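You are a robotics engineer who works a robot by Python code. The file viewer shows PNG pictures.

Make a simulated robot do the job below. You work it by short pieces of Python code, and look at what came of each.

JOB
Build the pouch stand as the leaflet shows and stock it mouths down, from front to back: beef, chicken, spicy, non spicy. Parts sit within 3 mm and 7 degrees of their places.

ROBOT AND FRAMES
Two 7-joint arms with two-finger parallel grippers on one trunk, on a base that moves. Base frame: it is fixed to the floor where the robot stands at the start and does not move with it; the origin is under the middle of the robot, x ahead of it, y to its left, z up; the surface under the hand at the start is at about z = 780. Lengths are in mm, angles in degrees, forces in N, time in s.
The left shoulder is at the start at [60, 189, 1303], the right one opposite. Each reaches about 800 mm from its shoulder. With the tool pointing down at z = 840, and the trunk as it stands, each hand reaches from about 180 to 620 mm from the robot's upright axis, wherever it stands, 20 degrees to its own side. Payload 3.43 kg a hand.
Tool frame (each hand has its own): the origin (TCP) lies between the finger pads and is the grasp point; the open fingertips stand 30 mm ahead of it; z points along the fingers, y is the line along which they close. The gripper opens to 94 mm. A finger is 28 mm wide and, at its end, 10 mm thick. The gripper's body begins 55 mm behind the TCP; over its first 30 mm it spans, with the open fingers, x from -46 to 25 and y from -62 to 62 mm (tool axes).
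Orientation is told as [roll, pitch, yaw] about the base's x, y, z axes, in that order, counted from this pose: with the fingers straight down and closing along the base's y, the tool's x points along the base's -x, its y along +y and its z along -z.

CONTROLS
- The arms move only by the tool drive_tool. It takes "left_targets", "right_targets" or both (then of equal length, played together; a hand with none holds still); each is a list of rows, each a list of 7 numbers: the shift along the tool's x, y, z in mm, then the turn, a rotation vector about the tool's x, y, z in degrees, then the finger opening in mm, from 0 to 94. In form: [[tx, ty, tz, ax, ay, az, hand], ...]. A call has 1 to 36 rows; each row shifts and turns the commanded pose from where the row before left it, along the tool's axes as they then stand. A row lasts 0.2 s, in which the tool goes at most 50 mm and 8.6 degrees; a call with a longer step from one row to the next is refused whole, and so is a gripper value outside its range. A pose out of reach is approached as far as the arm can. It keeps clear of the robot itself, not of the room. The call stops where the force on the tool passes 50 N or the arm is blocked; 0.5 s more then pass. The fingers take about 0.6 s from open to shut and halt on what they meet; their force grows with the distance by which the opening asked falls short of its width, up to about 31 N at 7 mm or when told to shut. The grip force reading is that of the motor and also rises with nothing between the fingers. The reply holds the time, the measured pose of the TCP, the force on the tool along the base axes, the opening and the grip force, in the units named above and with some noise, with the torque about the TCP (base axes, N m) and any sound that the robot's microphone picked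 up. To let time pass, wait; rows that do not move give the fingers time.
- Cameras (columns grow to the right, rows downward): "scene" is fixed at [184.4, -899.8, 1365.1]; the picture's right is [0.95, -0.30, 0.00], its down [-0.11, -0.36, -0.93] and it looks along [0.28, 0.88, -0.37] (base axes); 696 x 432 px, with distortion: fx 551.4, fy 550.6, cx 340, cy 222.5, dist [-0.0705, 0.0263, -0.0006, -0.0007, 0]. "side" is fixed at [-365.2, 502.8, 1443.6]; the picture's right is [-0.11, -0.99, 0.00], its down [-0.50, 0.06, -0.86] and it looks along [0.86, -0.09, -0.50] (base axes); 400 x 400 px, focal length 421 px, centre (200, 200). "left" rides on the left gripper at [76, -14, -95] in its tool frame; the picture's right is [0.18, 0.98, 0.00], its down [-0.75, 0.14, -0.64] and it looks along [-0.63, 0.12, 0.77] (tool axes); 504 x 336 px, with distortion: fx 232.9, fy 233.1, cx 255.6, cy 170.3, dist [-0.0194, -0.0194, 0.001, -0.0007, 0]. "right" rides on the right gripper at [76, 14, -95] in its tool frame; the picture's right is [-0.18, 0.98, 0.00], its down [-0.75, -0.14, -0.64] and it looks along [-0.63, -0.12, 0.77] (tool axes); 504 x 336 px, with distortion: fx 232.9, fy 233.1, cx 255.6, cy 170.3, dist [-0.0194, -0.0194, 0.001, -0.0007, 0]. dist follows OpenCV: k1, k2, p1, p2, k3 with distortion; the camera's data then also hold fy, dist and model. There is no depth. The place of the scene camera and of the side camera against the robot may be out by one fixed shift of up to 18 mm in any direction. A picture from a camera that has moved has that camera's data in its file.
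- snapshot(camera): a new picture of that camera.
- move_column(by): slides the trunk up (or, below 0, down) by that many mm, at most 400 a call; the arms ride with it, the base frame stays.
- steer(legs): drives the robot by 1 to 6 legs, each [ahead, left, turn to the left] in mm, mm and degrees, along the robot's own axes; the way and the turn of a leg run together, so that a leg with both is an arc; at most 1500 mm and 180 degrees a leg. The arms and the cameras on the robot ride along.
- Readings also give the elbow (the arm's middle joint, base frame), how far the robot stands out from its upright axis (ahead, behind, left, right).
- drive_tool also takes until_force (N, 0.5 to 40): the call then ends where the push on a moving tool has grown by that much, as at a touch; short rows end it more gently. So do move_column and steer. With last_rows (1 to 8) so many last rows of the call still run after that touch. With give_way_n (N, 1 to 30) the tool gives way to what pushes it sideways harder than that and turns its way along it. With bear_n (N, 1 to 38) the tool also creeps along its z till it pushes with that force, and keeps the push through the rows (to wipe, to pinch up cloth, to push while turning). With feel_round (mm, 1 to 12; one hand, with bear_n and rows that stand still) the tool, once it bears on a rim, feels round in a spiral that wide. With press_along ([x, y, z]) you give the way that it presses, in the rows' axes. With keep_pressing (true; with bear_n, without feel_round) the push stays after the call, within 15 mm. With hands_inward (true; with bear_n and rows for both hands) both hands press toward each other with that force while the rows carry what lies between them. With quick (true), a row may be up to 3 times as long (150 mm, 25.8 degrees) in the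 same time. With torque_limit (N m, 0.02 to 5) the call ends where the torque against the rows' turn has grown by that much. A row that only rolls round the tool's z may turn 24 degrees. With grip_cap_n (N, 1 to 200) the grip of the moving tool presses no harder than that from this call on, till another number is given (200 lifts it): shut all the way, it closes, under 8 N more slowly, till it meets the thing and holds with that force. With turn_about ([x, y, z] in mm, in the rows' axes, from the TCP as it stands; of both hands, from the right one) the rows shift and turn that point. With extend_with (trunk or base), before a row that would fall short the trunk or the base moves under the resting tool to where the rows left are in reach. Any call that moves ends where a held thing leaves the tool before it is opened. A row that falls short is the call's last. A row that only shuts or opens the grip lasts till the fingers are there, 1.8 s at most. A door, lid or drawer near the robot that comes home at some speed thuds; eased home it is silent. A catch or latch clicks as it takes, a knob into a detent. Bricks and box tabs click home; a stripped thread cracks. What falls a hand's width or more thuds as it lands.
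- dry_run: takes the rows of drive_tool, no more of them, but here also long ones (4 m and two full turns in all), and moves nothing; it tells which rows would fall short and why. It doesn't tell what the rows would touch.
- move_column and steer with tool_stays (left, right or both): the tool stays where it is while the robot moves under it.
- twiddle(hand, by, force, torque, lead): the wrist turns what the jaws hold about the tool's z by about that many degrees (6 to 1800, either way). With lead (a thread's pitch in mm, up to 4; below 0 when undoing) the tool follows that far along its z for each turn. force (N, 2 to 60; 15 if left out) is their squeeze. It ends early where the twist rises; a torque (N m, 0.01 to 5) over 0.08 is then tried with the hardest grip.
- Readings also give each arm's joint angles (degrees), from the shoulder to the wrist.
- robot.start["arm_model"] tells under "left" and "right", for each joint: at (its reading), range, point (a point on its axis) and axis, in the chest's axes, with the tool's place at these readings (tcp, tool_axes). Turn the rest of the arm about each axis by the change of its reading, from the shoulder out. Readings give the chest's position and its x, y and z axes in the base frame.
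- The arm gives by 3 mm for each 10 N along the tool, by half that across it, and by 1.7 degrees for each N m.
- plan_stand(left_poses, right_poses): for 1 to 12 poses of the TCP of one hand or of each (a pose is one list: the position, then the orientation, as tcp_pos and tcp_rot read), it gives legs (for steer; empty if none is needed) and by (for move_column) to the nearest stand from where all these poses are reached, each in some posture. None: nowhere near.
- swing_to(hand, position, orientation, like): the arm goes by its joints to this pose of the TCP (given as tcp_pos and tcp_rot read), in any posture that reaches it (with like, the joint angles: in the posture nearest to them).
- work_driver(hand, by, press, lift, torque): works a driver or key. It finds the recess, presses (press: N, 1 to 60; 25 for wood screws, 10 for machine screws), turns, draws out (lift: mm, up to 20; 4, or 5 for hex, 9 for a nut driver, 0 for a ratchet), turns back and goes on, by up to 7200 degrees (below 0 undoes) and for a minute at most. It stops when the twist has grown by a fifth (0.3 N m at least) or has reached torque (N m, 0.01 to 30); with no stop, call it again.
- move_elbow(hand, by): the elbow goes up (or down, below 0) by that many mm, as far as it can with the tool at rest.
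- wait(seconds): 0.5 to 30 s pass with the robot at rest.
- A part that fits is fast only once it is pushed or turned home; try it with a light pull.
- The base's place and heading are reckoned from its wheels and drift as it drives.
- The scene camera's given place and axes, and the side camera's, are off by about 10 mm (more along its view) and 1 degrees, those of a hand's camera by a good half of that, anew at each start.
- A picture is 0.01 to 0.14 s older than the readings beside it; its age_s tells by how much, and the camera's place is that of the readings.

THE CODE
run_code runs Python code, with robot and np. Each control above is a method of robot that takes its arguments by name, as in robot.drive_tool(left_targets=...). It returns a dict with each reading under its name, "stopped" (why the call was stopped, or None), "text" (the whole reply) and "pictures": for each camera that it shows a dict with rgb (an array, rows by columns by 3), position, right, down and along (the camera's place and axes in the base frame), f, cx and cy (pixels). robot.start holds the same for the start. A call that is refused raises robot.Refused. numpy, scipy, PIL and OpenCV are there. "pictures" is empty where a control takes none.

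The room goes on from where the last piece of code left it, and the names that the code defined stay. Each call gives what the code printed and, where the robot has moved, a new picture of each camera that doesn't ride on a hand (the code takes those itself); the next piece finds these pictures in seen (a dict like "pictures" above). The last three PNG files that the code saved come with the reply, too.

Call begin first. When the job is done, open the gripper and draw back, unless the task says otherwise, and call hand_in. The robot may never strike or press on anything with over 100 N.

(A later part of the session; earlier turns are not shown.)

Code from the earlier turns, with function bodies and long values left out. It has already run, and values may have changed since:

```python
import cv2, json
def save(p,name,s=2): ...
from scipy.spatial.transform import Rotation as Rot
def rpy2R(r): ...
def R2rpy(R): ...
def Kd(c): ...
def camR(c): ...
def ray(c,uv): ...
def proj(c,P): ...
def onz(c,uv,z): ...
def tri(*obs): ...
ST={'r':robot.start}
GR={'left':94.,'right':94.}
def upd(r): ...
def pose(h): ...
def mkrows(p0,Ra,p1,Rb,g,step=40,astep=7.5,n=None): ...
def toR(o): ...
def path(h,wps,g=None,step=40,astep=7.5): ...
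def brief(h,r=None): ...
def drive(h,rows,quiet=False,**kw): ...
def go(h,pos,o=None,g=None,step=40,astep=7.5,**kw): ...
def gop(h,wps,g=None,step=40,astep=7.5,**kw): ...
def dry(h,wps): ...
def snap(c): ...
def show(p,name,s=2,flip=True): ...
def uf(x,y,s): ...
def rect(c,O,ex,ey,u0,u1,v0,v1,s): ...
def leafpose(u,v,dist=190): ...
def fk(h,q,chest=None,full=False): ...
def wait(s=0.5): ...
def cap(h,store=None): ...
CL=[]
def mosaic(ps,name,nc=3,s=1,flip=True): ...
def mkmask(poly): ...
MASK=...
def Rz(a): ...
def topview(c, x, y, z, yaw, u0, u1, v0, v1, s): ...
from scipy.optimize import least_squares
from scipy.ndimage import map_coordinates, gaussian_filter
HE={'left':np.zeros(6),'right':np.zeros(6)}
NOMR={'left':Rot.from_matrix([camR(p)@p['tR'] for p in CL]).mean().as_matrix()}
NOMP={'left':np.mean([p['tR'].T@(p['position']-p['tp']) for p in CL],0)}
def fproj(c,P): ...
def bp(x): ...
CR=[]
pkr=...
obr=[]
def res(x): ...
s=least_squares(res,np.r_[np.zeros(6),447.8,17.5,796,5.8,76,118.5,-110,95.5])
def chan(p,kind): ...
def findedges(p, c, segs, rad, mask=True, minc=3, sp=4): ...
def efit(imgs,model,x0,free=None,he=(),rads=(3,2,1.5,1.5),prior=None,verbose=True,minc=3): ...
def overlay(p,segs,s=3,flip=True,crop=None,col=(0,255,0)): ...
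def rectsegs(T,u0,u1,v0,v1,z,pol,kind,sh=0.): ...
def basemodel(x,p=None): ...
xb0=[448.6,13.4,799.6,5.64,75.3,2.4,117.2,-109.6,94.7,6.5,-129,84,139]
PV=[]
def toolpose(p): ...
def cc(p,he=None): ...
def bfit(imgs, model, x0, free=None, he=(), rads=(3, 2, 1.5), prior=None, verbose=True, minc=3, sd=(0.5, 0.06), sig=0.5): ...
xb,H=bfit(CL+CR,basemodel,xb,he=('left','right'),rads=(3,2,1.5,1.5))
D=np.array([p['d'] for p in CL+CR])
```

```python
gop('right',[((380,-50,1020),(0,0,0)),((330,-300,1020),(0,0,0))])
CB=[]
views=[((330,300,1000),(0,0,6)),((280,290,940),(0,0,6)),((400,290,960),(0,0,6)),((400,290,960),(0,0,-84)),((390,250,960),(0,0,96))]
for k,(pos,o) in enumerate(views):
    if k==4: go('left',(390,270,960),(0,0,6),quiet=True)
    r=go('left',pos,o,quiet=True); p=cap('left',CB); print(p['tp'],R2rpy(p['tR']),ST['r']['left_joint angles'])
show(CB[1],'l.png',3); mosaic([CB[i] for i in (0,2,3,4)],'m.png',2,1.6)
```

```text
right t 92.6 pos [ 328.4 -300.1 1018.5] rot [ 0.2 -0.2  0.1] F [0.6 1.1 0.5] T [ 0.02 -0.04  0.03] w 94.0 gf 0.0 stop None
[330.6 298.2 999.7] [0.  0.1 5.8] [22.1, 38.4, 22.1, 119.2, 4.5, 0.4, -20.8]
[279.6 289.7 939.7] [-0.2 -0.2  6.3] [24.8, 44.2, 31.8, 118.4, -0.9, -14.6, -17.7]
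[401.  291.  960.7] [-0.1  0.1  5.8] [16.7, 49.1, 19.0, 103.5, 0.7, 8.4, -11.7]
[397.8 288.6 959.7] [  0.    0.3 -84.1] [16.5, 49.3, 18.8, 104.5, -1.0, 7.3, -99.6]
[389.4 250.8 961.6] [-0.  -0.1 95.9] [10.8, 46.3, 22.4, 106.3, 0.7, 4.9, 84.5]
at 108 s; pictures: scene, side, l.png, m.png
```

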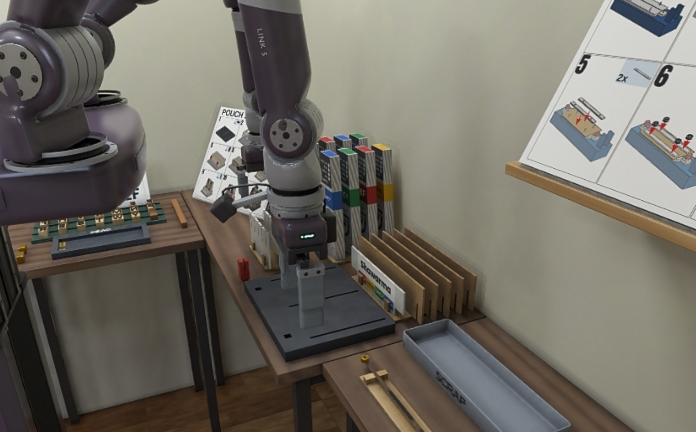

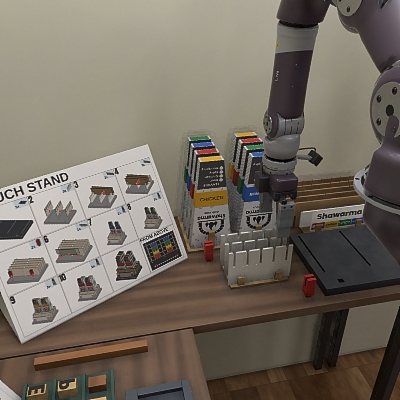

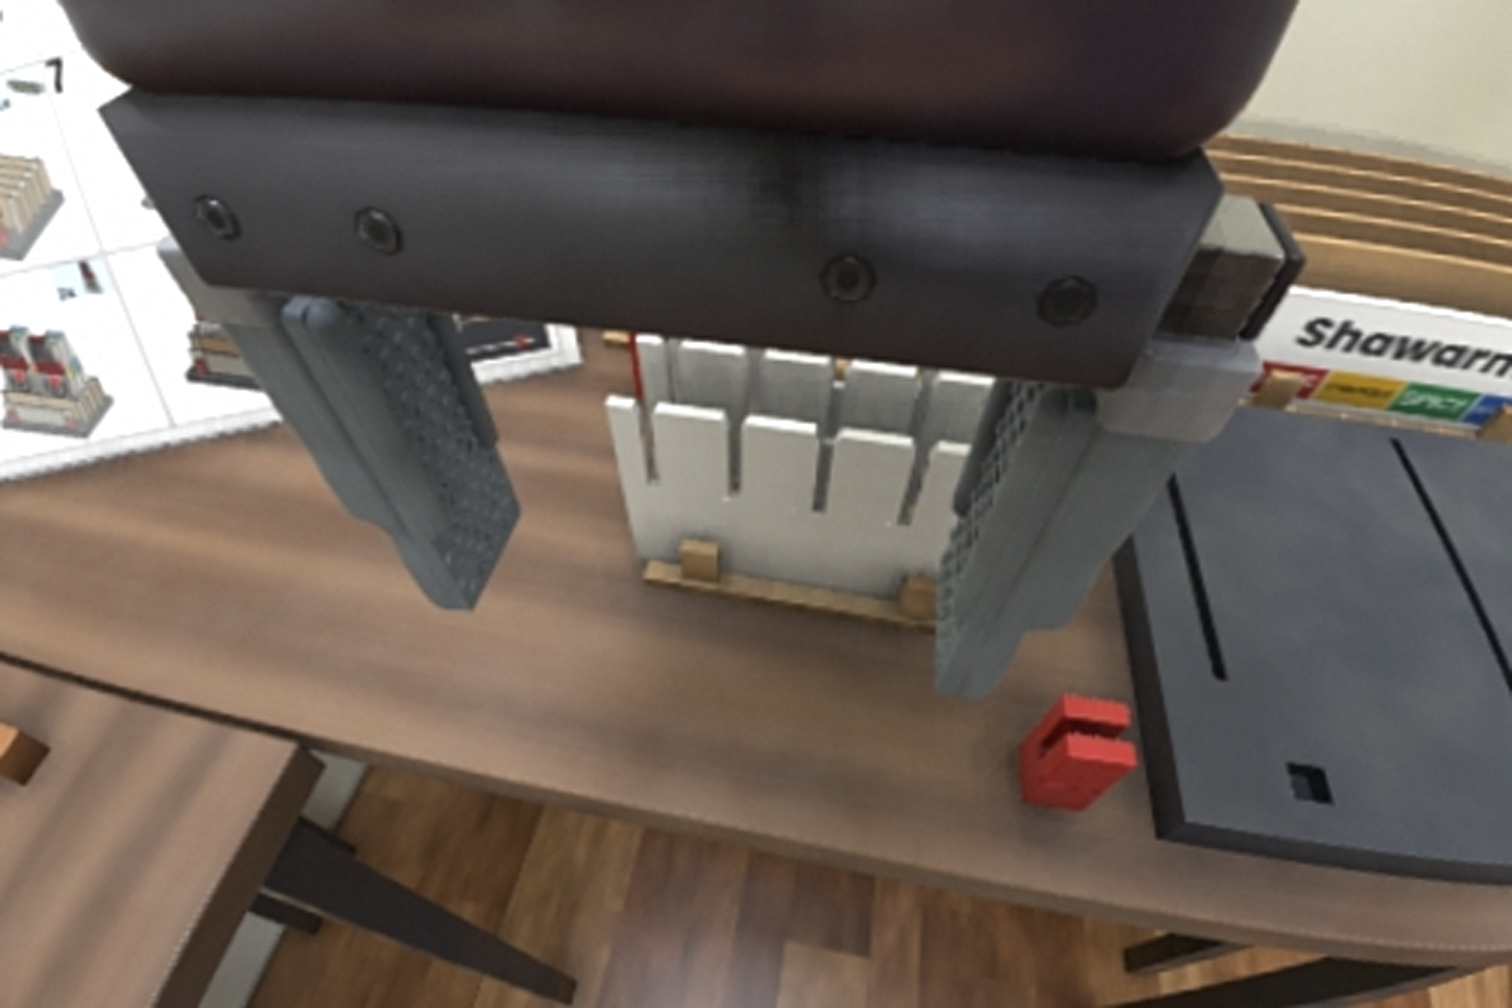

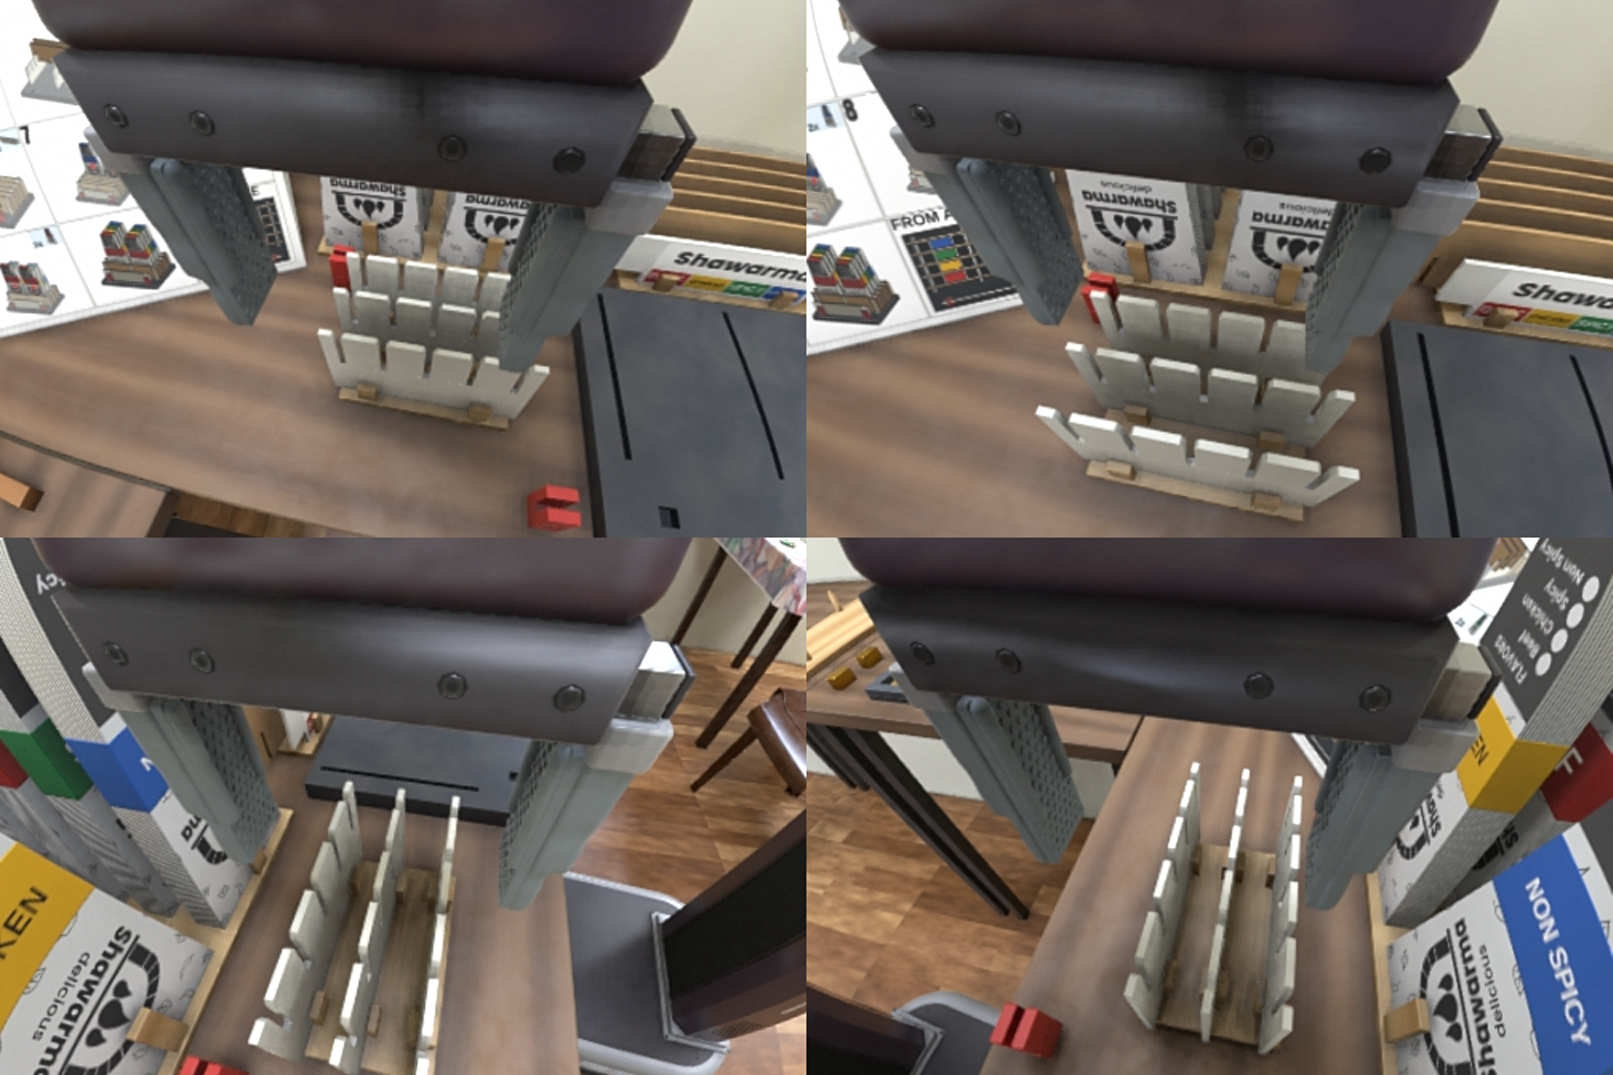

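```python
def faceview(c,x,y,yaw,v0,v1,z0,z1,s):
    # vertical plane through (x,y), normal -u; image right = -v
    Rr=Rz(yaw); return rect(c,np.array([x,y,0.]),-Rr[:,1],np.array([0,0,1.]),-v1,-v0,z0,z1,s)
print(tri((cc(CB[1]),uf(607,402,3)),(cc(CB[0]),uf(318,334,1.6)),(cc(CB[2]),uf(1036-806,414,1.6))))
print(tri((cc(CB[0]),uf(550,371,1.6)),(cc(CB[2]),uf(1359-806,477,1.6))))
ims=[faceview(cc(p),367,277,6,-95,95,770,890,4) for p in (CB[0],CB[1],CB[2])]+[topview(cc(CB[2]),403,281,875,6,-60,60,-95,95,4)]
mosaic(ims,'m.png',2)
```

```text
(array([358. , 352.6, 878.3]), [1.0, 0.1, 0.9])
(array([374.3, 204.5, 880.2]), [0.1, 0.1])
at 108 s; pictures: m.png
```

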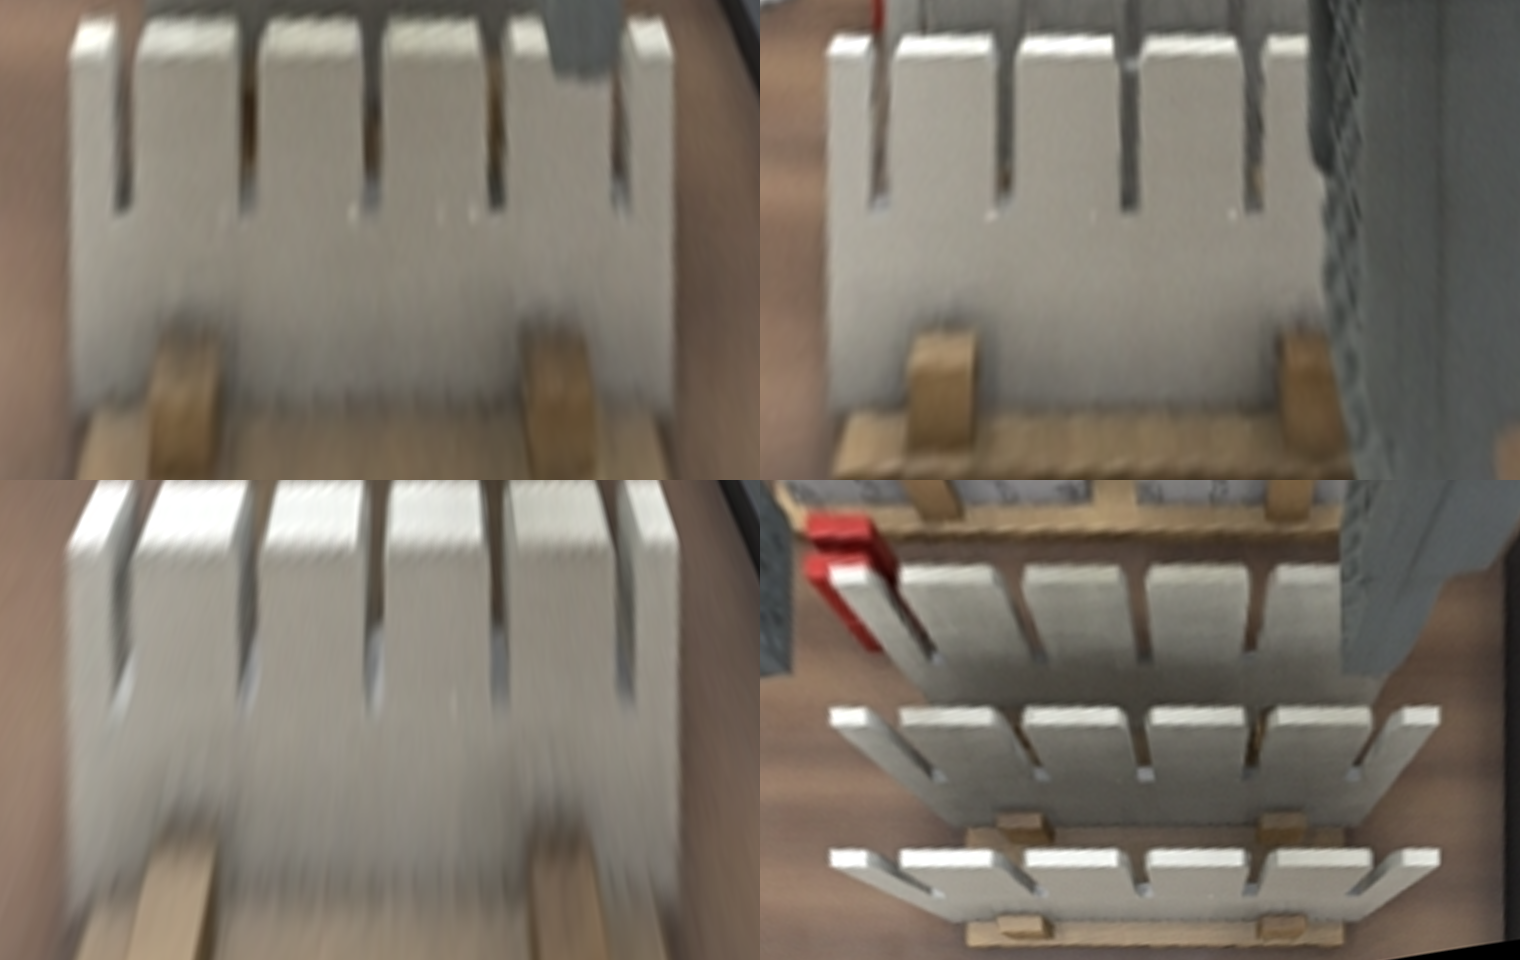

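```python
def prism(o,Rr,edges,t,campos,pol,kind,inner=False):
    # frame: x along length, y normal, z up. edges: (a0,h0,a1,h1,(ma,mh)) outward normal
    cl=Rr.T@(campos-o); sg=[]; sn=1. if cl[1]>0 else -1.
    for a0,h0,a1,h1,m in edges:
        facing=(cl[0]-a0)*m[0]+(cl[2]-h0)*m[1]>0
        f=lambda a,h,y:o+Rr@np.array([a,y,h])
        ins=-(Rr@np.array([m[0],0,m[1]]))
        if facing:
            sg.append((f(a0,h0,-sn*t/2),f(a1,h1,-sn*t/2),Rr[:,1]*sn,pol,kind))
            if inner and m[1]>0: sg.append((f(a0,h0,sn*t/2),f(a1,h1,sn*t/2),-Rr[:,1]*sn,1,'g'))
        else: sg.append((f(a0,h0,sn*t/2),f(a1,h1,sn*t/2),ins,pol,kind))
    return sg
def camof(p):
    if '_cp' not in p: p['_cp']=np.array(cc(p)['position'])
    return p['_cp']
def combtop(o,Rr,L,t,pitch=31.,sw=3.6):
    # origin: top centre; top faces of the six teeth
    sg=[]; xs=[-L/2]+[v for k in range(-2,3) for v in (k*pitch-sw,k*pitch+sw)]+[L/2]
    for i in range(6):
        r=rectsegs((o,Rr),xs[2*i],xs[2*i+1],-t/2,t/2,0,1,'b',1.)
        sg+=r[2:]+([r[0]] if i==0 else [])+([r[1]] if i==5 else [])
    return sg
def combedges(L,Hh,pitch=31.,sw=2.4,sd=39.,slots=True,lo=0):
    e=[(-L/2,-Hh+lo+2,-L/2,-3,(-1,0)),(L/2,-Hh+lo+2,L/2,-3,(1,0))]
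    if slots:
        for k in range(-2,3): e+=[(k*pitch-sw,-sd+8,k*pitch-sw,-6,(1,0)),(k*pitch+sw,-sd+8,k*pitch+sw,-6,(-1,0))]
    return e
def rackcombs(x,p):
    L,t,z,pitch=x[9:13]; sg=[]
    for k in range(3):
        o=np.array([x[3*k],x[3*k+1],z]); Rr=Rz(x[3*k+2]); sg+=combtop(o,Rr,L,t,pitch)
        cl=Rr.T@(camof(p)-o)
        if abs(cl[1])>60: sg+=prism(o,Rr,combedges(L,90,pitch,slots=(k==0),lo=10 if k==0 else 60),t,camof(p),1,'b')
    return sg
x0=[368.3,279,96,403.3,282.7,96,438.3,286.4,96,150,4,877,31]
xc=bfit(CB,rackcombs,x0,rads=(3,2,1.5,1.5),minc=5)
mosaic([overlay(p,rackcombs(xc,p),3,crop=(120,100,400,336)) for p in CB[1:]],'m.png',2)
```

```text
n [135, 82, 177, 165, 146] mad [0.14 0.19 0.12 0.14 0.18]
 x [368.32 279.32  96.04 403.18 283.04  96.04 438.02 286.74  95.97 150.35   4.23 877.39  31.48]
 sd [0.26 0.26 0.05 0.31 0.28 0.06 0.37 0.28 0.07 0.39 0.04 0.5  0.13]
at 108 s; pictures: m.png
```

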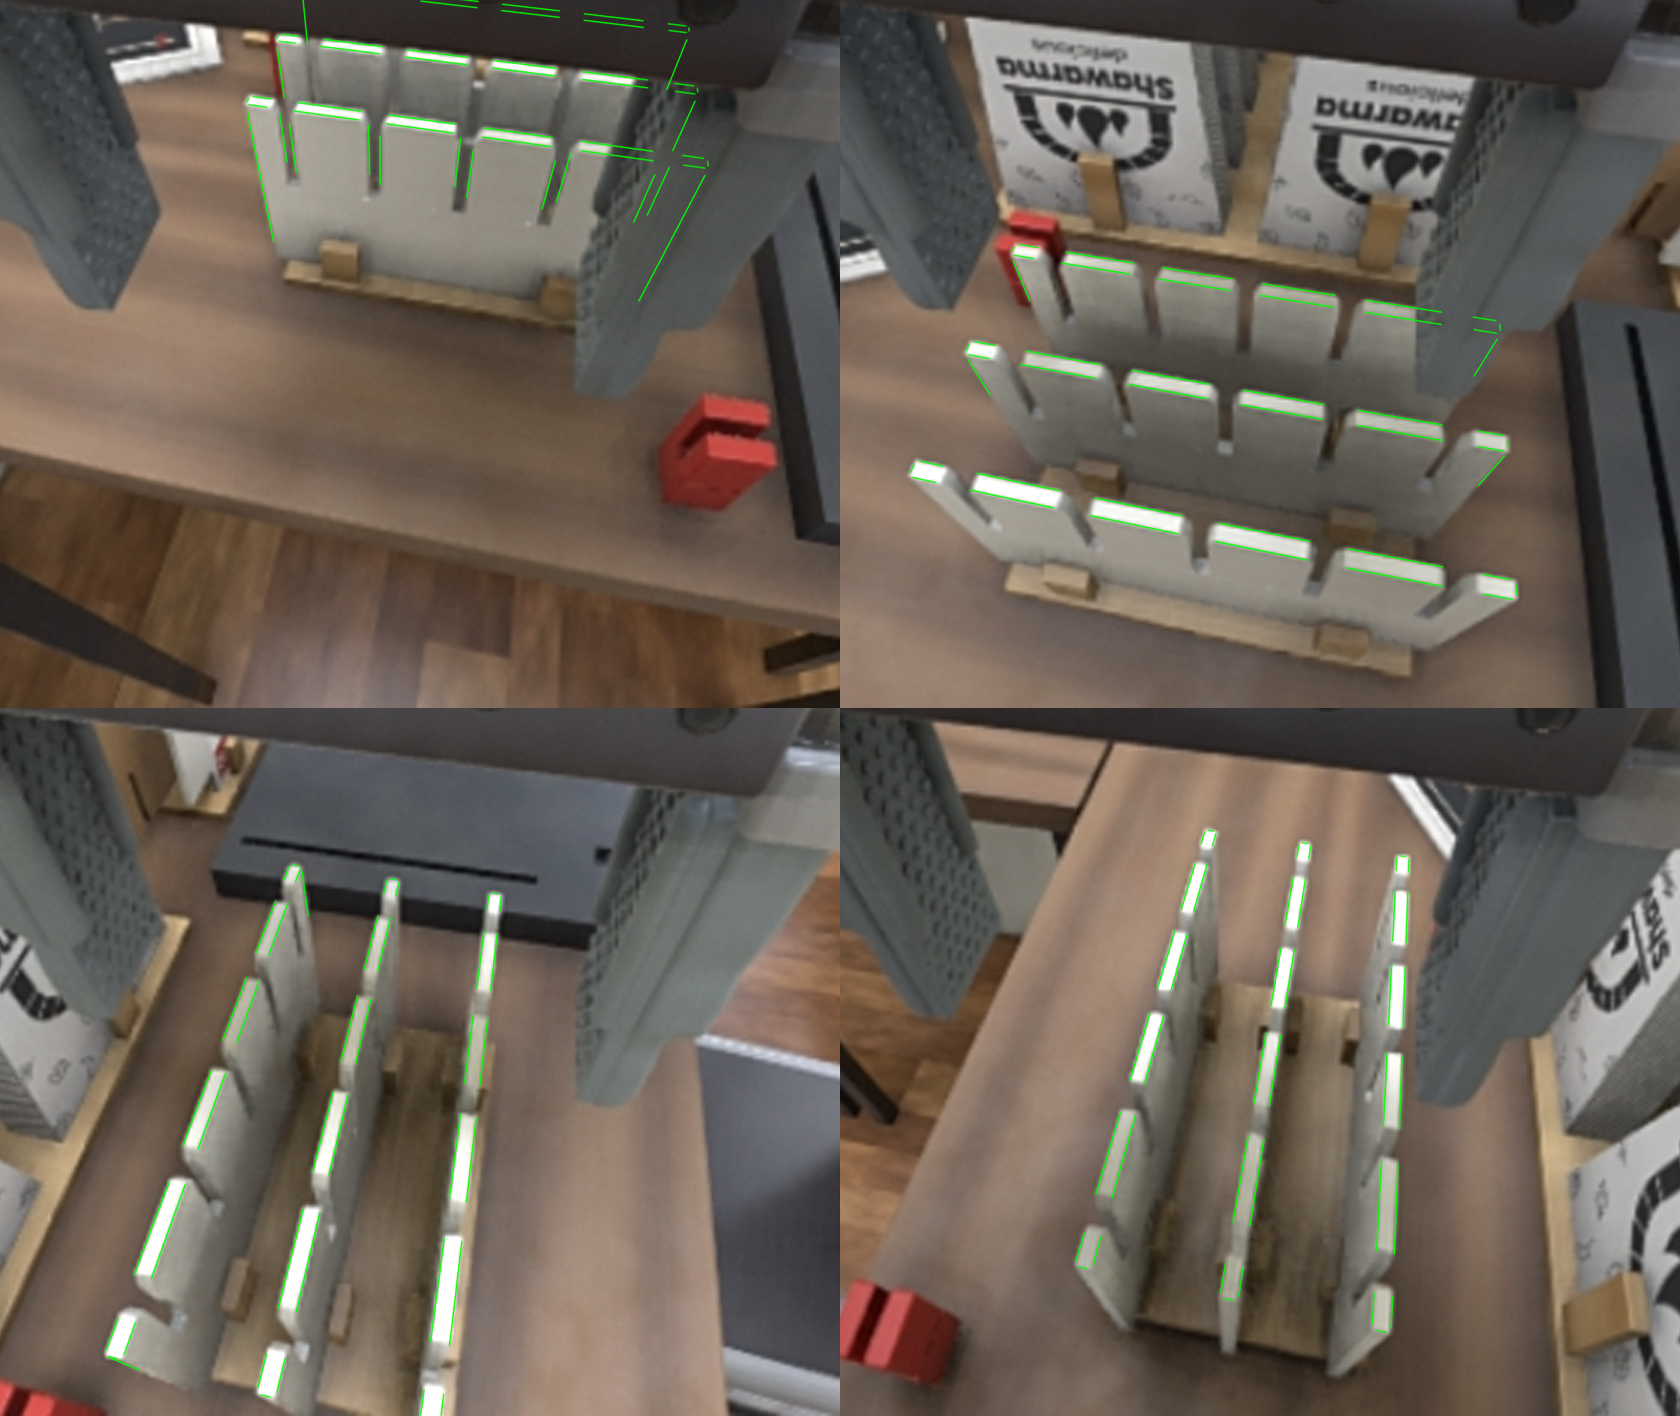

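```python
gop('left',[((390,200,980),(0,0,50)),((430,40,980),(0,0,6))])
r=upd(robot.move_column(by=-90,tool_stays='both')); brief('left'); brief('right'); print(r['left_joint angles'],r['chest position'])
go('left',(445,14,910),(0,0,6))
def rel(h,dp=(0,0,0),drot=(0,0,0),g=None,n=None,step=40,hold=0,**kw):
    p,Rc=pose(h); R1=Rot.from_rotvec(drot,degrees=True).as_matrix()@Rc; g=GR[h] if g is None else g
    return drive(h,mkrows(p,Rc,p+np.array(dp,float),R1,g,step,7.5,n)+[[0,0,0,0,0,0,g]]*hold,**kw)
def locate(p,model,x,rads=(3,2,1.5),sd=(2.,.06),verbose=False,minc=3):
    p['d']=np.zeros(6); bfit([p],model,x,free=[],rads=rads,sd=sd,verbose=verbose,minc=minc); return toolpose(p)
for d in [(0,0,0),(0,.3,0),(0,.3,0),(0,.3,0),(0,-.3,0),(0,-.3,0),(0,-.3,0),(.3,0,0),(.3,0,0),(-.6,0,0),(0,0,-10),(0,0,-10),(0,0,20)]:
    rel('left',d,quiet=True); p=cap('left'); tp,tR=locate(p,basemodel,xb); print(d,'read',p['tp'],R2rpy(p['tR']),'vis',tp,R2rpy(tR))
```

```text
left t 111.5 pos [430.3  38.7 979.5] rot [ 0.2 -0.2  6. ] F [-0.2  0.3 -0.5] T [ 0.04  0.01 -0.01] w 94.0 gf 0.0 stop None
left t 114.1 pos [429.6  39.4 978.9] rot [ 0.1 -0.2  6.1] F [-0.6 -0.9  0.6] T [0.01 0.03 0.02] w 94.0 gf 0.1 stop None
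right t 114.1 pos [ 328.8 -300.4 1019. ] rot [ 0.3 -0.2  0.1] F [-0.4 -0.5 -0.5] T [-0.01  0.    0.01] w 94.0 gf 0.1 stop None
[-22.1, 36.2, 16.9, 99.6, -0.4, 27.1, 28.5] [2.3, -1.1, 1213.6]
left t 115.6 pos [447.2  14.3 909.9] rot [-0.2  0.2  5.7] F [-0.4  1.1 -0.5] T [-0.02  0.02  0.  ] w 94.0 gf 0.0 stop None
(0, 0, 0) read [446.3  15.2 910.1] [-0.2  0.2  5.7] vis [445.69  14.82 910.31] [-0.17  0.18  5.71]
(0, 0.3, 0) read [446.3  15.3 910.1] [-0.2  0.2  5.7] vis [445.67  14.83 910.3 ] [-0.17  0.17  5.72]
(0, 0.3, 0) read [445.   15.5 910.2] [-0.2  0.2  5.7] vis [445.29  15.71 910.46] [-0.2   0.27  5.72]
(0, 0.3, 0) read [445.   15.5 910.2] [-0.2  0.2  5.7] vis [445.27  15.7  910.46] [-0.2   0.27  5.72]
(0, -0.3, 0) read [445.   15.5 910.2] [-0.2  0.2  5.7] vis [445.34  15.7  910.45] [-0.2   0.28  5.72]
(0, -0.3, 0) read [445.   15.5 910.2] [-0.2  0.2  5.7] vis [445.29  15.71 910.46] [-0.2   0.27  5.71]
(0, -0.3, 0) read [445.   15.5 910.2] [-0.2  0.2  5.7] vis [445.32  15.71 910.45] [-0.2   0.27  5.72]
(0.3, 0, 0) read [445.3  15.1 911.7] [-0.2  0.2  5.7] vis [446.16  14.82 910.59] [-0.17  0.23  5.74]
(0.3, 0, 0) read [445.3  15.1 911.7] [-0.2  0.2  5.7] vis [446.12  14.81 910.59] [-0.17  0.23  5.73]
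(-0.6, 0, 0) read [445.3  15.1 911.7] [-0.2  0.2  5.7] vis [446.11  14.82 910.58] [-0.17  0.23  5.73]
(0, 0, -10) read [445.1  15.8 900.4] [-0.2  0.2  5.7] vis [445.77  15.74 900.5 ] [-0.2   0.2   5.72]
(0, 0, -10) read [445.7  14.6 889.6] [-0.2  0.2  5.7] vis [445.8   15.11 890.33] [-0.2   0.22  5.71]
(0, 0, 20) read [446.8  14.2 910.4] [-0.2  0.2  5.7] vis [445.72  14.69 910.54] [-0.14  0.21  5.74]
at 128 s; pictures: scene, side
```

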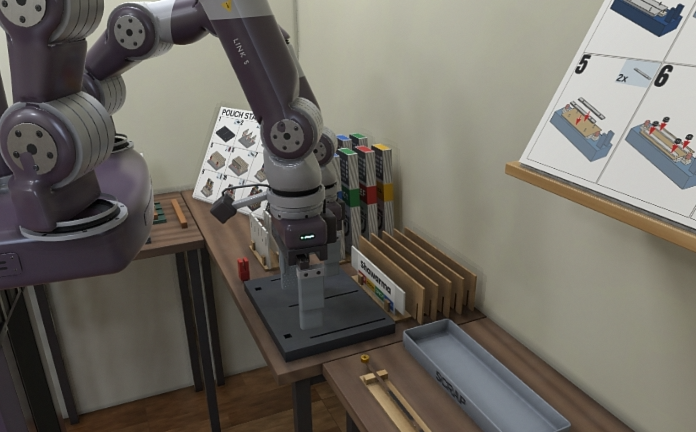

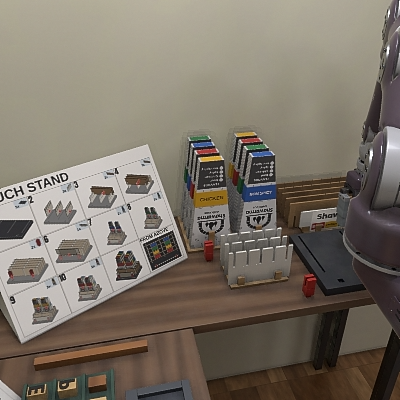

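```python
BODY={'left':mkmask([(60,0),(100,105),(155,245),(190,310),(220,325),(455,315),(990,378),(1100,440),(1215,440),(1260,370),(1308,260),(1225,190),(1300,0)]),
'right':mkmask([(0,0),(0,105),(75,270),(30,325),(105,420),(145,420),(385,335),(1005,268),(1300,295),(1325,205),(1365,100),(1390,20),(1350,0)])}
def hullmask(c,pts,dil=2):
    q=fproj(c,np.array(pts)); q=q[q[:,0]>-900]; m=np.zeros(c['rgb'].shape[:2],np.uint8)
    if len(q)>2: cv2.fillConvexPoly(m,cv2.convexHull(np.round(q).astype(np.int32)),1)
    return cv2.dilate(m,np.ones((2*dil+1,)*2,np.uint8))>0
def boxpts(o,Rr,xs,ys,zs): return [o+Rr@np.array([a,b,c]) for a in xs for b in ys for c in zs]
def fingermask(c,tp,tR,w):
    m=np.zeros(c['rgb'].shape[:2],bool)
    for s_ in(-1,1):
        m|=hullmask(c,boxpts(tp,tR,(-14,14),(s_*w/2,s_*(w/2+10)),(-55,30)))
        m|=hullmask(c,boxpts(tp,tR,(-14,14),(s_*w/2,s_*(w/2+16)),(-55,8))+boxpts(tp,tR,(-18,18),(s_*w/2,s_*(w/2+16)),(-55,-40)))
    return m
def cap(h,store=None,w=0.5):
    if w: wait(w)
    r=robot.snapshot(camera=h); p=dict(r['pictures'][h]); p['hand']=h
    p['tp'],p['tR']=pose(h); p['w']=ST['r'][h+'_gripper_width']
    p['poses']={k:pose(k) for k in GR}
    p['mask']=BODY[h]|fingermask(cc(p),*toolpose(p),p['w'])
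    if store is not None: store.append(p)
    return p
def withmask(p,im,s):
    m=cv2.resize(p['mask'].astype(np.uint8),None,fx=s,fy=s,interpolation=cv2.INTER_NEAREST)[::-1,::-1]
    cs,_=cv2.findContours(np.ascontiguousarray(m),cv2.RETR_LIST,cv2.CHAIN_APPROX_NONE); return cv2.drawContours(im.copy(),cs,-1,(255,0,255),1)
gop('left',[((420,100,970),(0,0,6)),((368.3,279.3,970),(0,0,-84)),((368.3,279.3,922),None)],g=16)
p=cap('left'); tp,tR=locate(p,rackcombs,xc,verbose=True); print(tp,R2rpy(tR),ST['r']['left_joint angles'])
save(withmask(p,overlay(p,rackcombs(xc,p),3),3),'l.png',1)
```

```text
left t 131.9 pos [365.5 280.1 922.6] rot [  0.1  -0.1 -83.8] F [-0.3 -0.4  0.4] T [-0.01  0.02  0.04] w 16.0 gf 0.1 stop None
 n [155] mad [0.13]
 x [368.32 279.32  96.04 403.18 283.04  96.04 438.02 286.74  95.97 150.35   4.23 877.39  31.48]
 sd []
[365.84 279.84 921.29] [  0.14  -0.02 -83.76] [16.8, 33.3, 28.7, 109.7, 0.5, 8.0, -101.1]
at 132 s; pictures: scene, side, l.png
```

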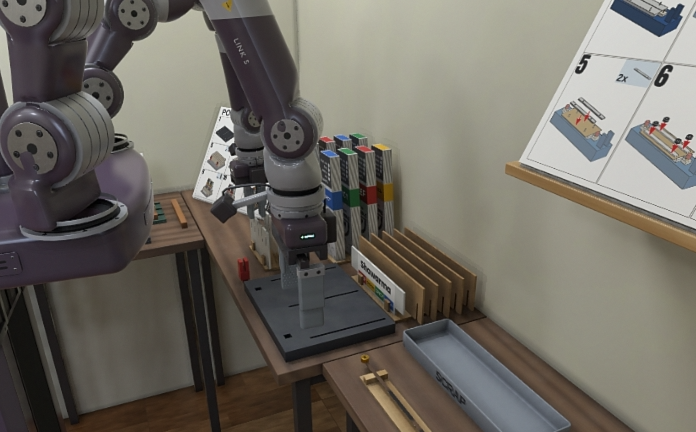

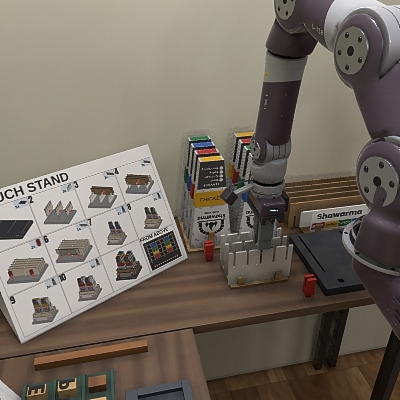

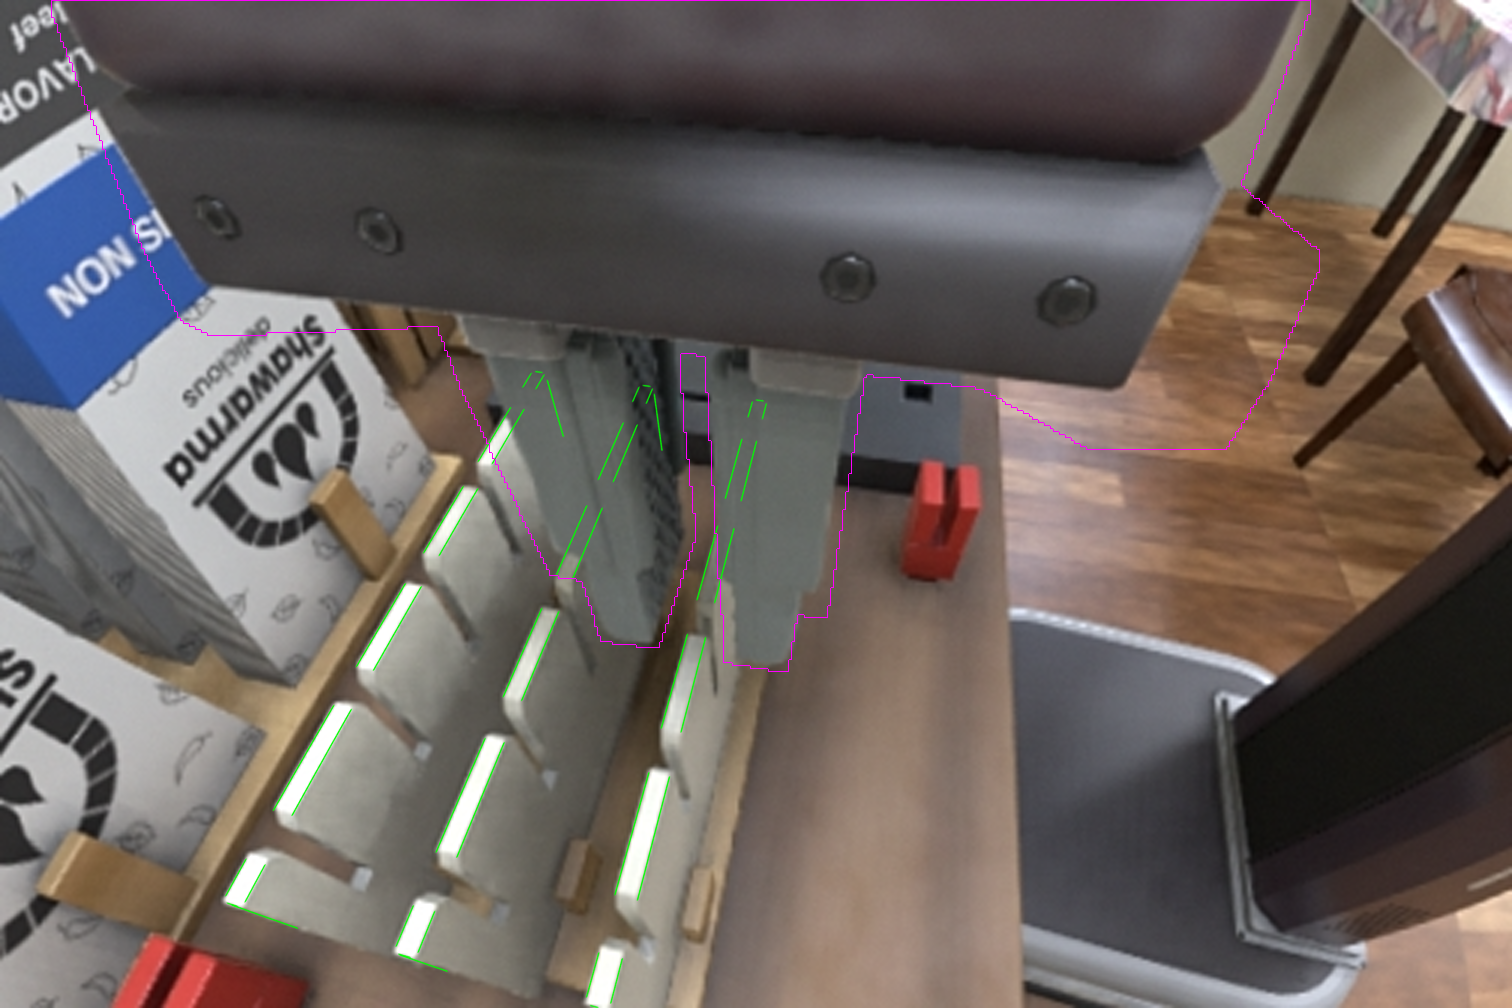

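```python
def servo(h,pos,o,loc,tol=.45,atol=.15,it=5,w=(1,1,.4),quiet=False):
    R1=toR(o); pos=np.array(pos,float)
    for i in range(it+1):
        p=cap(h); tp,tR=loc(p); e=pos-tp; er=Rot.from_matrix(R1@tR.T).as_rotvec(degrees=True)
        if not quiet: print('  err',e,er)
        if (np.abs(e*np.array(w)).max()<tol and np.abs(er).max()<atol) or i==it: return p,e,er
        assert np.linalg.norm(e)<15 and np.linalg.norm(er)<4
        k=1. if i==0 else .7
        rel(h,e*k,er*k,quiet=True)
loc_rc=lambda p:locate(p,rackcombs,xc)
p,e,er=servo('left',(368.3,279.3,922),(0,0,-84),loc_rc)
rel('left',(0,0,-55),step=15,until_force=6)
p,e,er=servo('left',(368.3,279.3,867),(0,0,-84),loc_rc,it=2)
save(withmask(p,overlay(p,rackcombs(xc,p),3),3),'l.png',1)
```

```text
err [ 2.83 -0.69  0.39] [ 0.01  0.15 -0.29]
  err [-0.53  0.82  0.02] [-0.04  0.21 -0.29]
  err [ 0.19  0.3  -0.25] [-0.13 -0.33  0.25]
  err [ 0.51 -0.22  0.38] [0.05 0.03 0.29]
  err [-0.26  0.1  -0.32] [ 0.03 -0.   -0.27]
  err [-0.2   0.1  -0.29] [ 0.04 -0.   -0.24]
left t 140.7 pos [367.9 280.  865.5] rot [  0.   -0.1 -83.8] F [-0.1  0.2 -0.1] T [ 0.   -0.03  0.01] w 16.0 gf 0.0 stop None
  err [-0.22 -0.12  0.1 ] [-0.01 -0.03 -0.3 ]
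  err [0.03 0.52 0.02] [-0.08 -0.06  0.15]
  err [ 0.05  0.41 -0.05] [-0.08 -0.05  0.14]
at 143 s; pictures: scene, side, l.png
```

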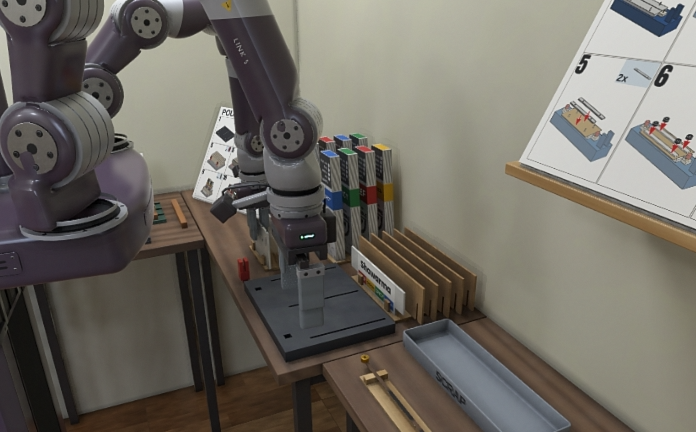

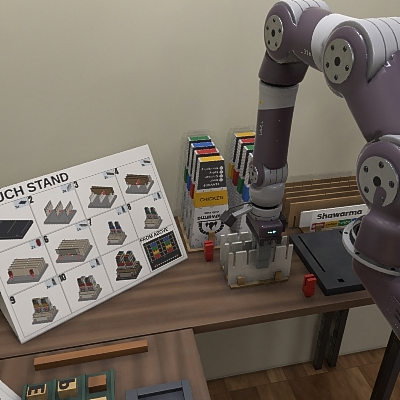

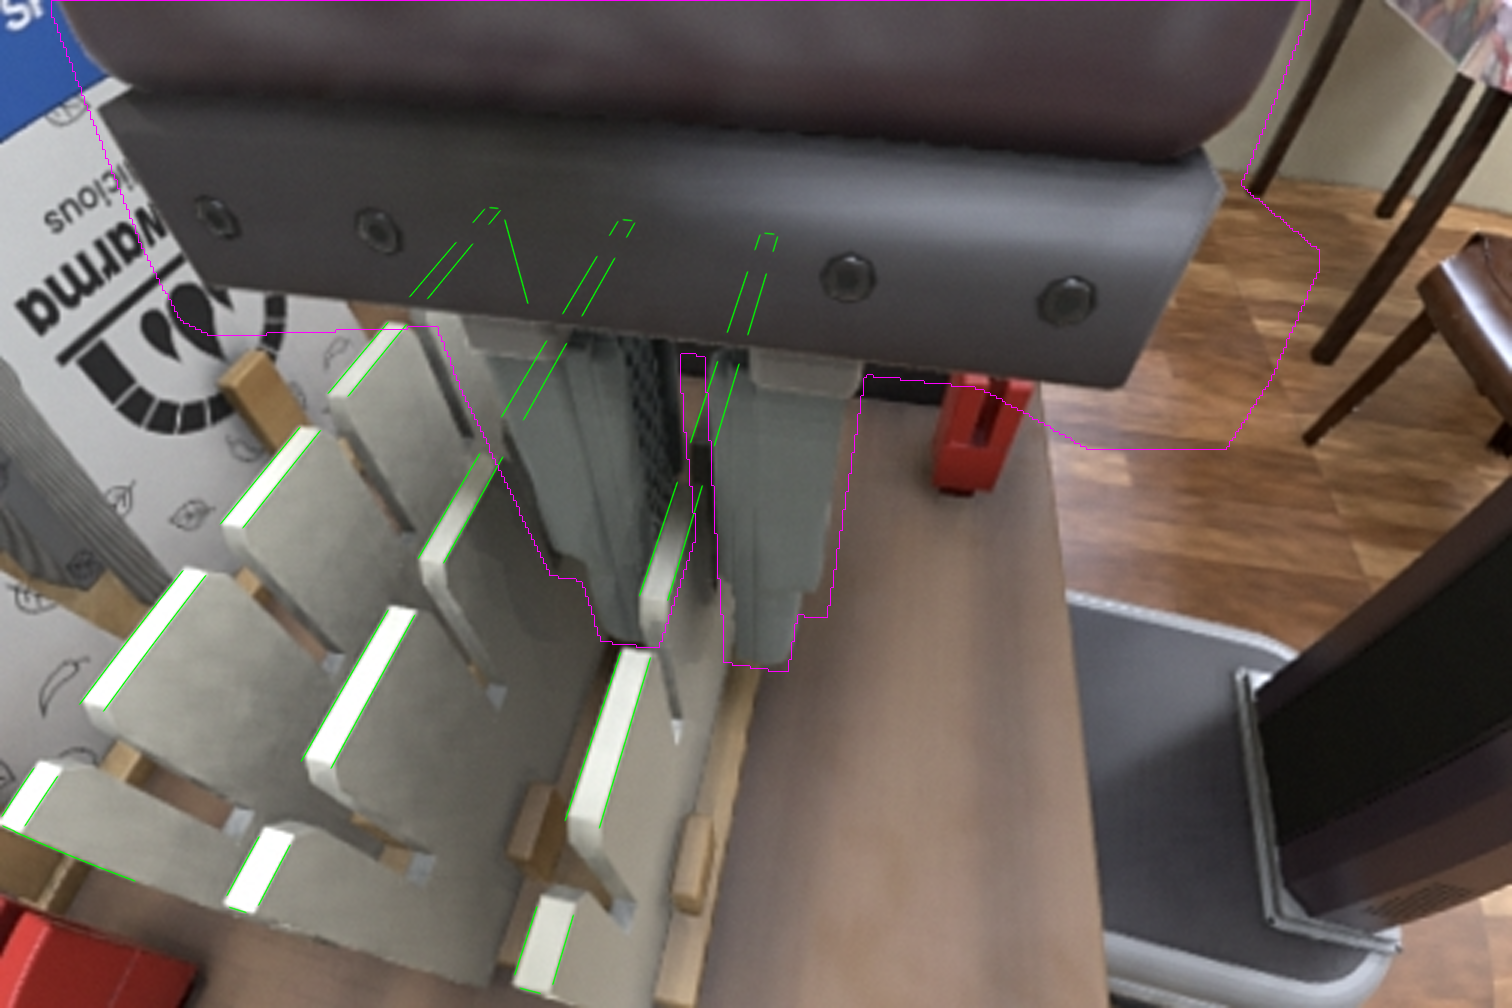

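```python
def grip(h,g,n=3,**kw): return drive(h,[[0,0,0,0,0,0,g]]*n,**kw)
grip('left',0,4)
rel('left',(0,0,25),step=6,hold=2)
rel('left',(0,0,85),step=20,hold=3)
p=cap('left'); show(p,'l.png',3)
```

```text
left t 144.1 pos [367.7 281.  866.2] rot [  0.    0.1 -84.1] F [-0.1 -0.2 -0.3] T [-0.05 -0.03 -0.02] w 7.4 gf 30.8 stop None
left t 145.6 pos [367.3 279.2 891.8] rot [  0.    0.1 -84.2] F [-0.4  0.3 -0.1] T [0.02 0.02 0.02] w 7.4 gf 30.6 stop None
left t 147.3 pos [368.2 280.2 977. ] rot [  0.    0.1 -84.1] F [1.1 0.  0.9] T [0.01 0.01 0.03] w 7.4 gf 30.7 stop None
at 148 s; pictures: scene, side, l.png
```

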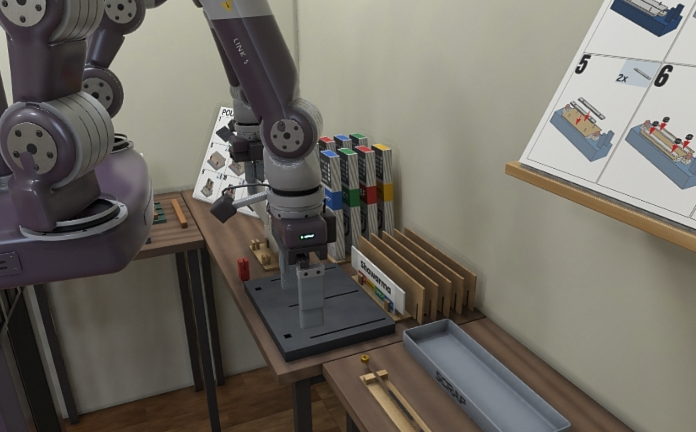

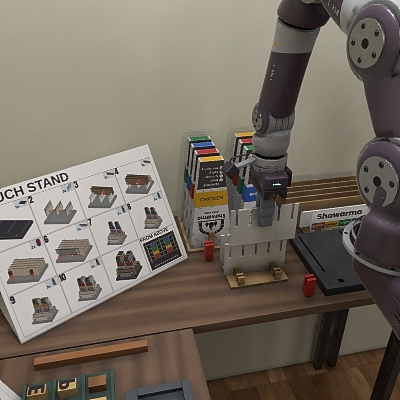

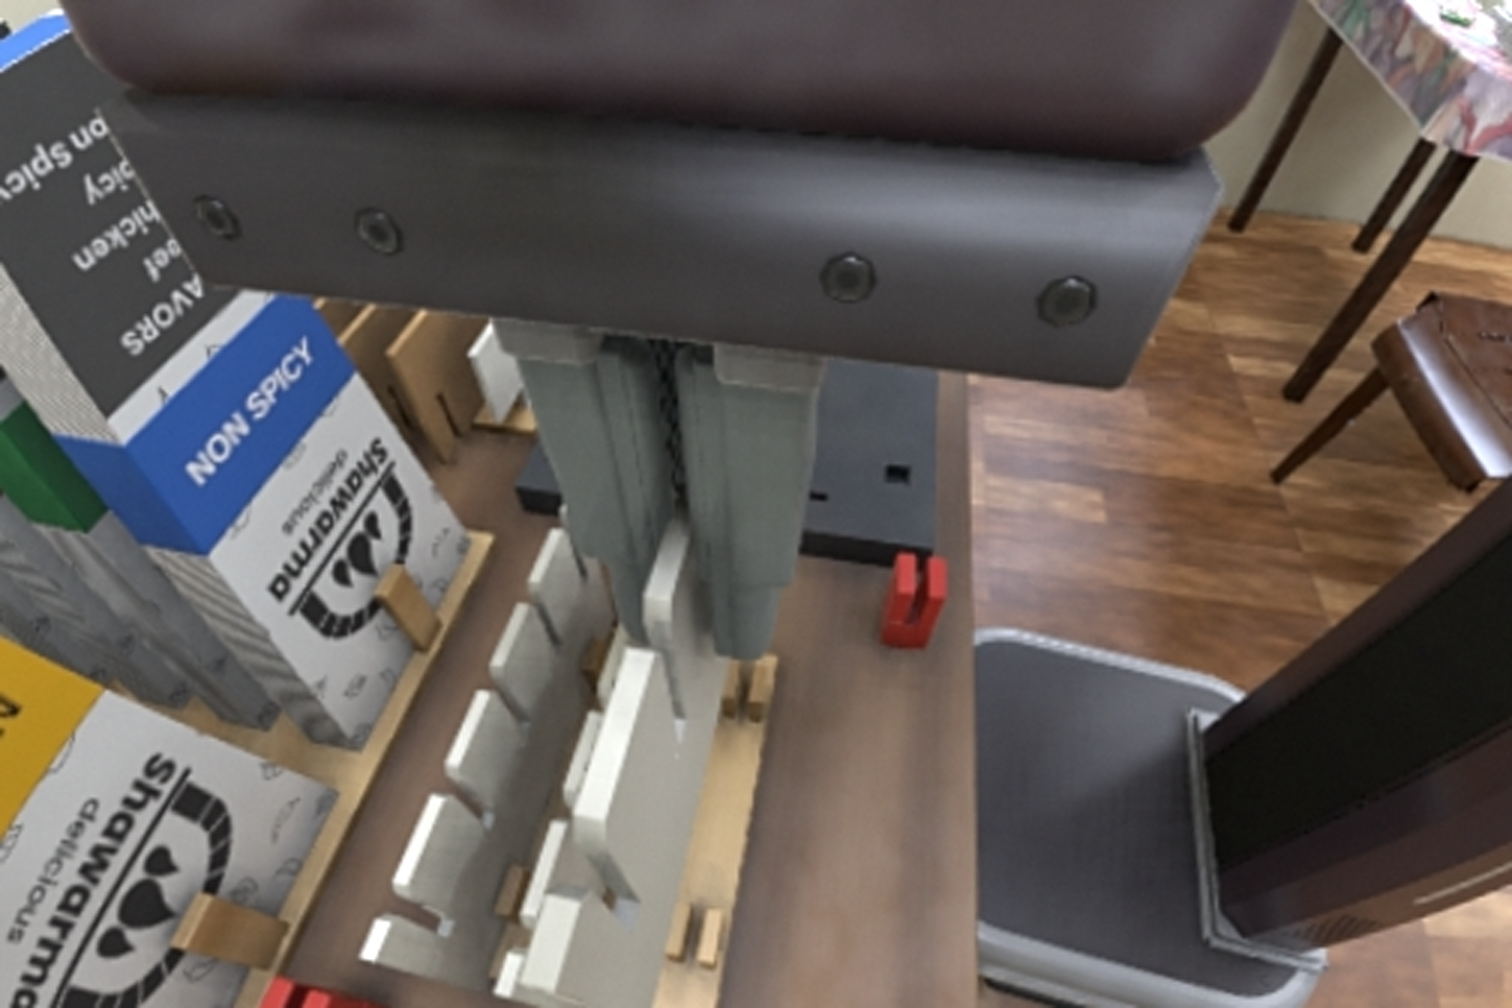

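```python
def B(u,v,z=0.): return xb[:3]+Rz(xb[3])@np.array([u,v,z])
gop('left',[((380,200,985),(0,0,-45)),(B(0,118,175),(0,0,6)),(B(0,118,100),(0,0,6))],step=30)
wp=[((420,-130,980),(0,0,60)),((440,-40,900),(0,-35,96))]
dry('right',wp)
```

```text
left t 151.6 pos [436.2 130.7 902.1] rot [ 0.  -0.1  5.9] F [ 0.4 -0.4 -0.2] T [-0.01 -0.02  0.01] w 7.4 gf 31.6 stop None
every row is in reach
at 152 s; pictures: scene, side
```

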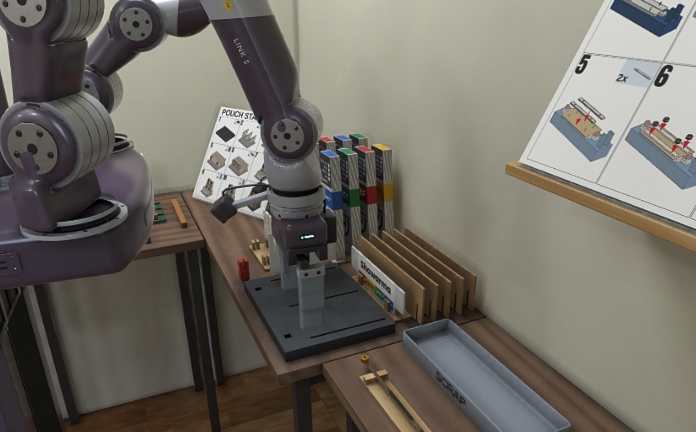

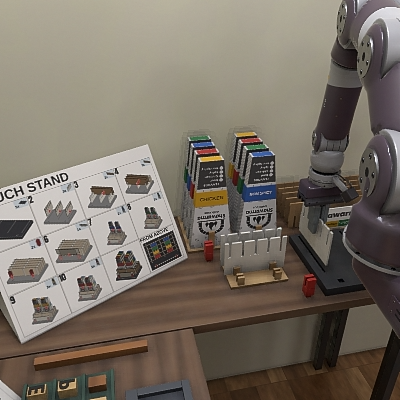

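```python
gop('right',wp); print(ST['r']['right_joint angles'])
pr=cap('right'); pl=cap('left'); show(pr,'r.png',3); show(pl,'l.png',3)
```

```text
right t 155.1 pos [439.3 -39.2 899.8] rot [  0.  -34.6  96.1] F [-0.9  0.3 -0.1] T [0.02 0.02 0.  ] w 94.0 gf 0.1 stop None
[-5.0, 35.9, 55.2, 65.2, 59.3, 41.4, -142.9]
at 156 s; pictures: scene, side, r.png, l.png
```

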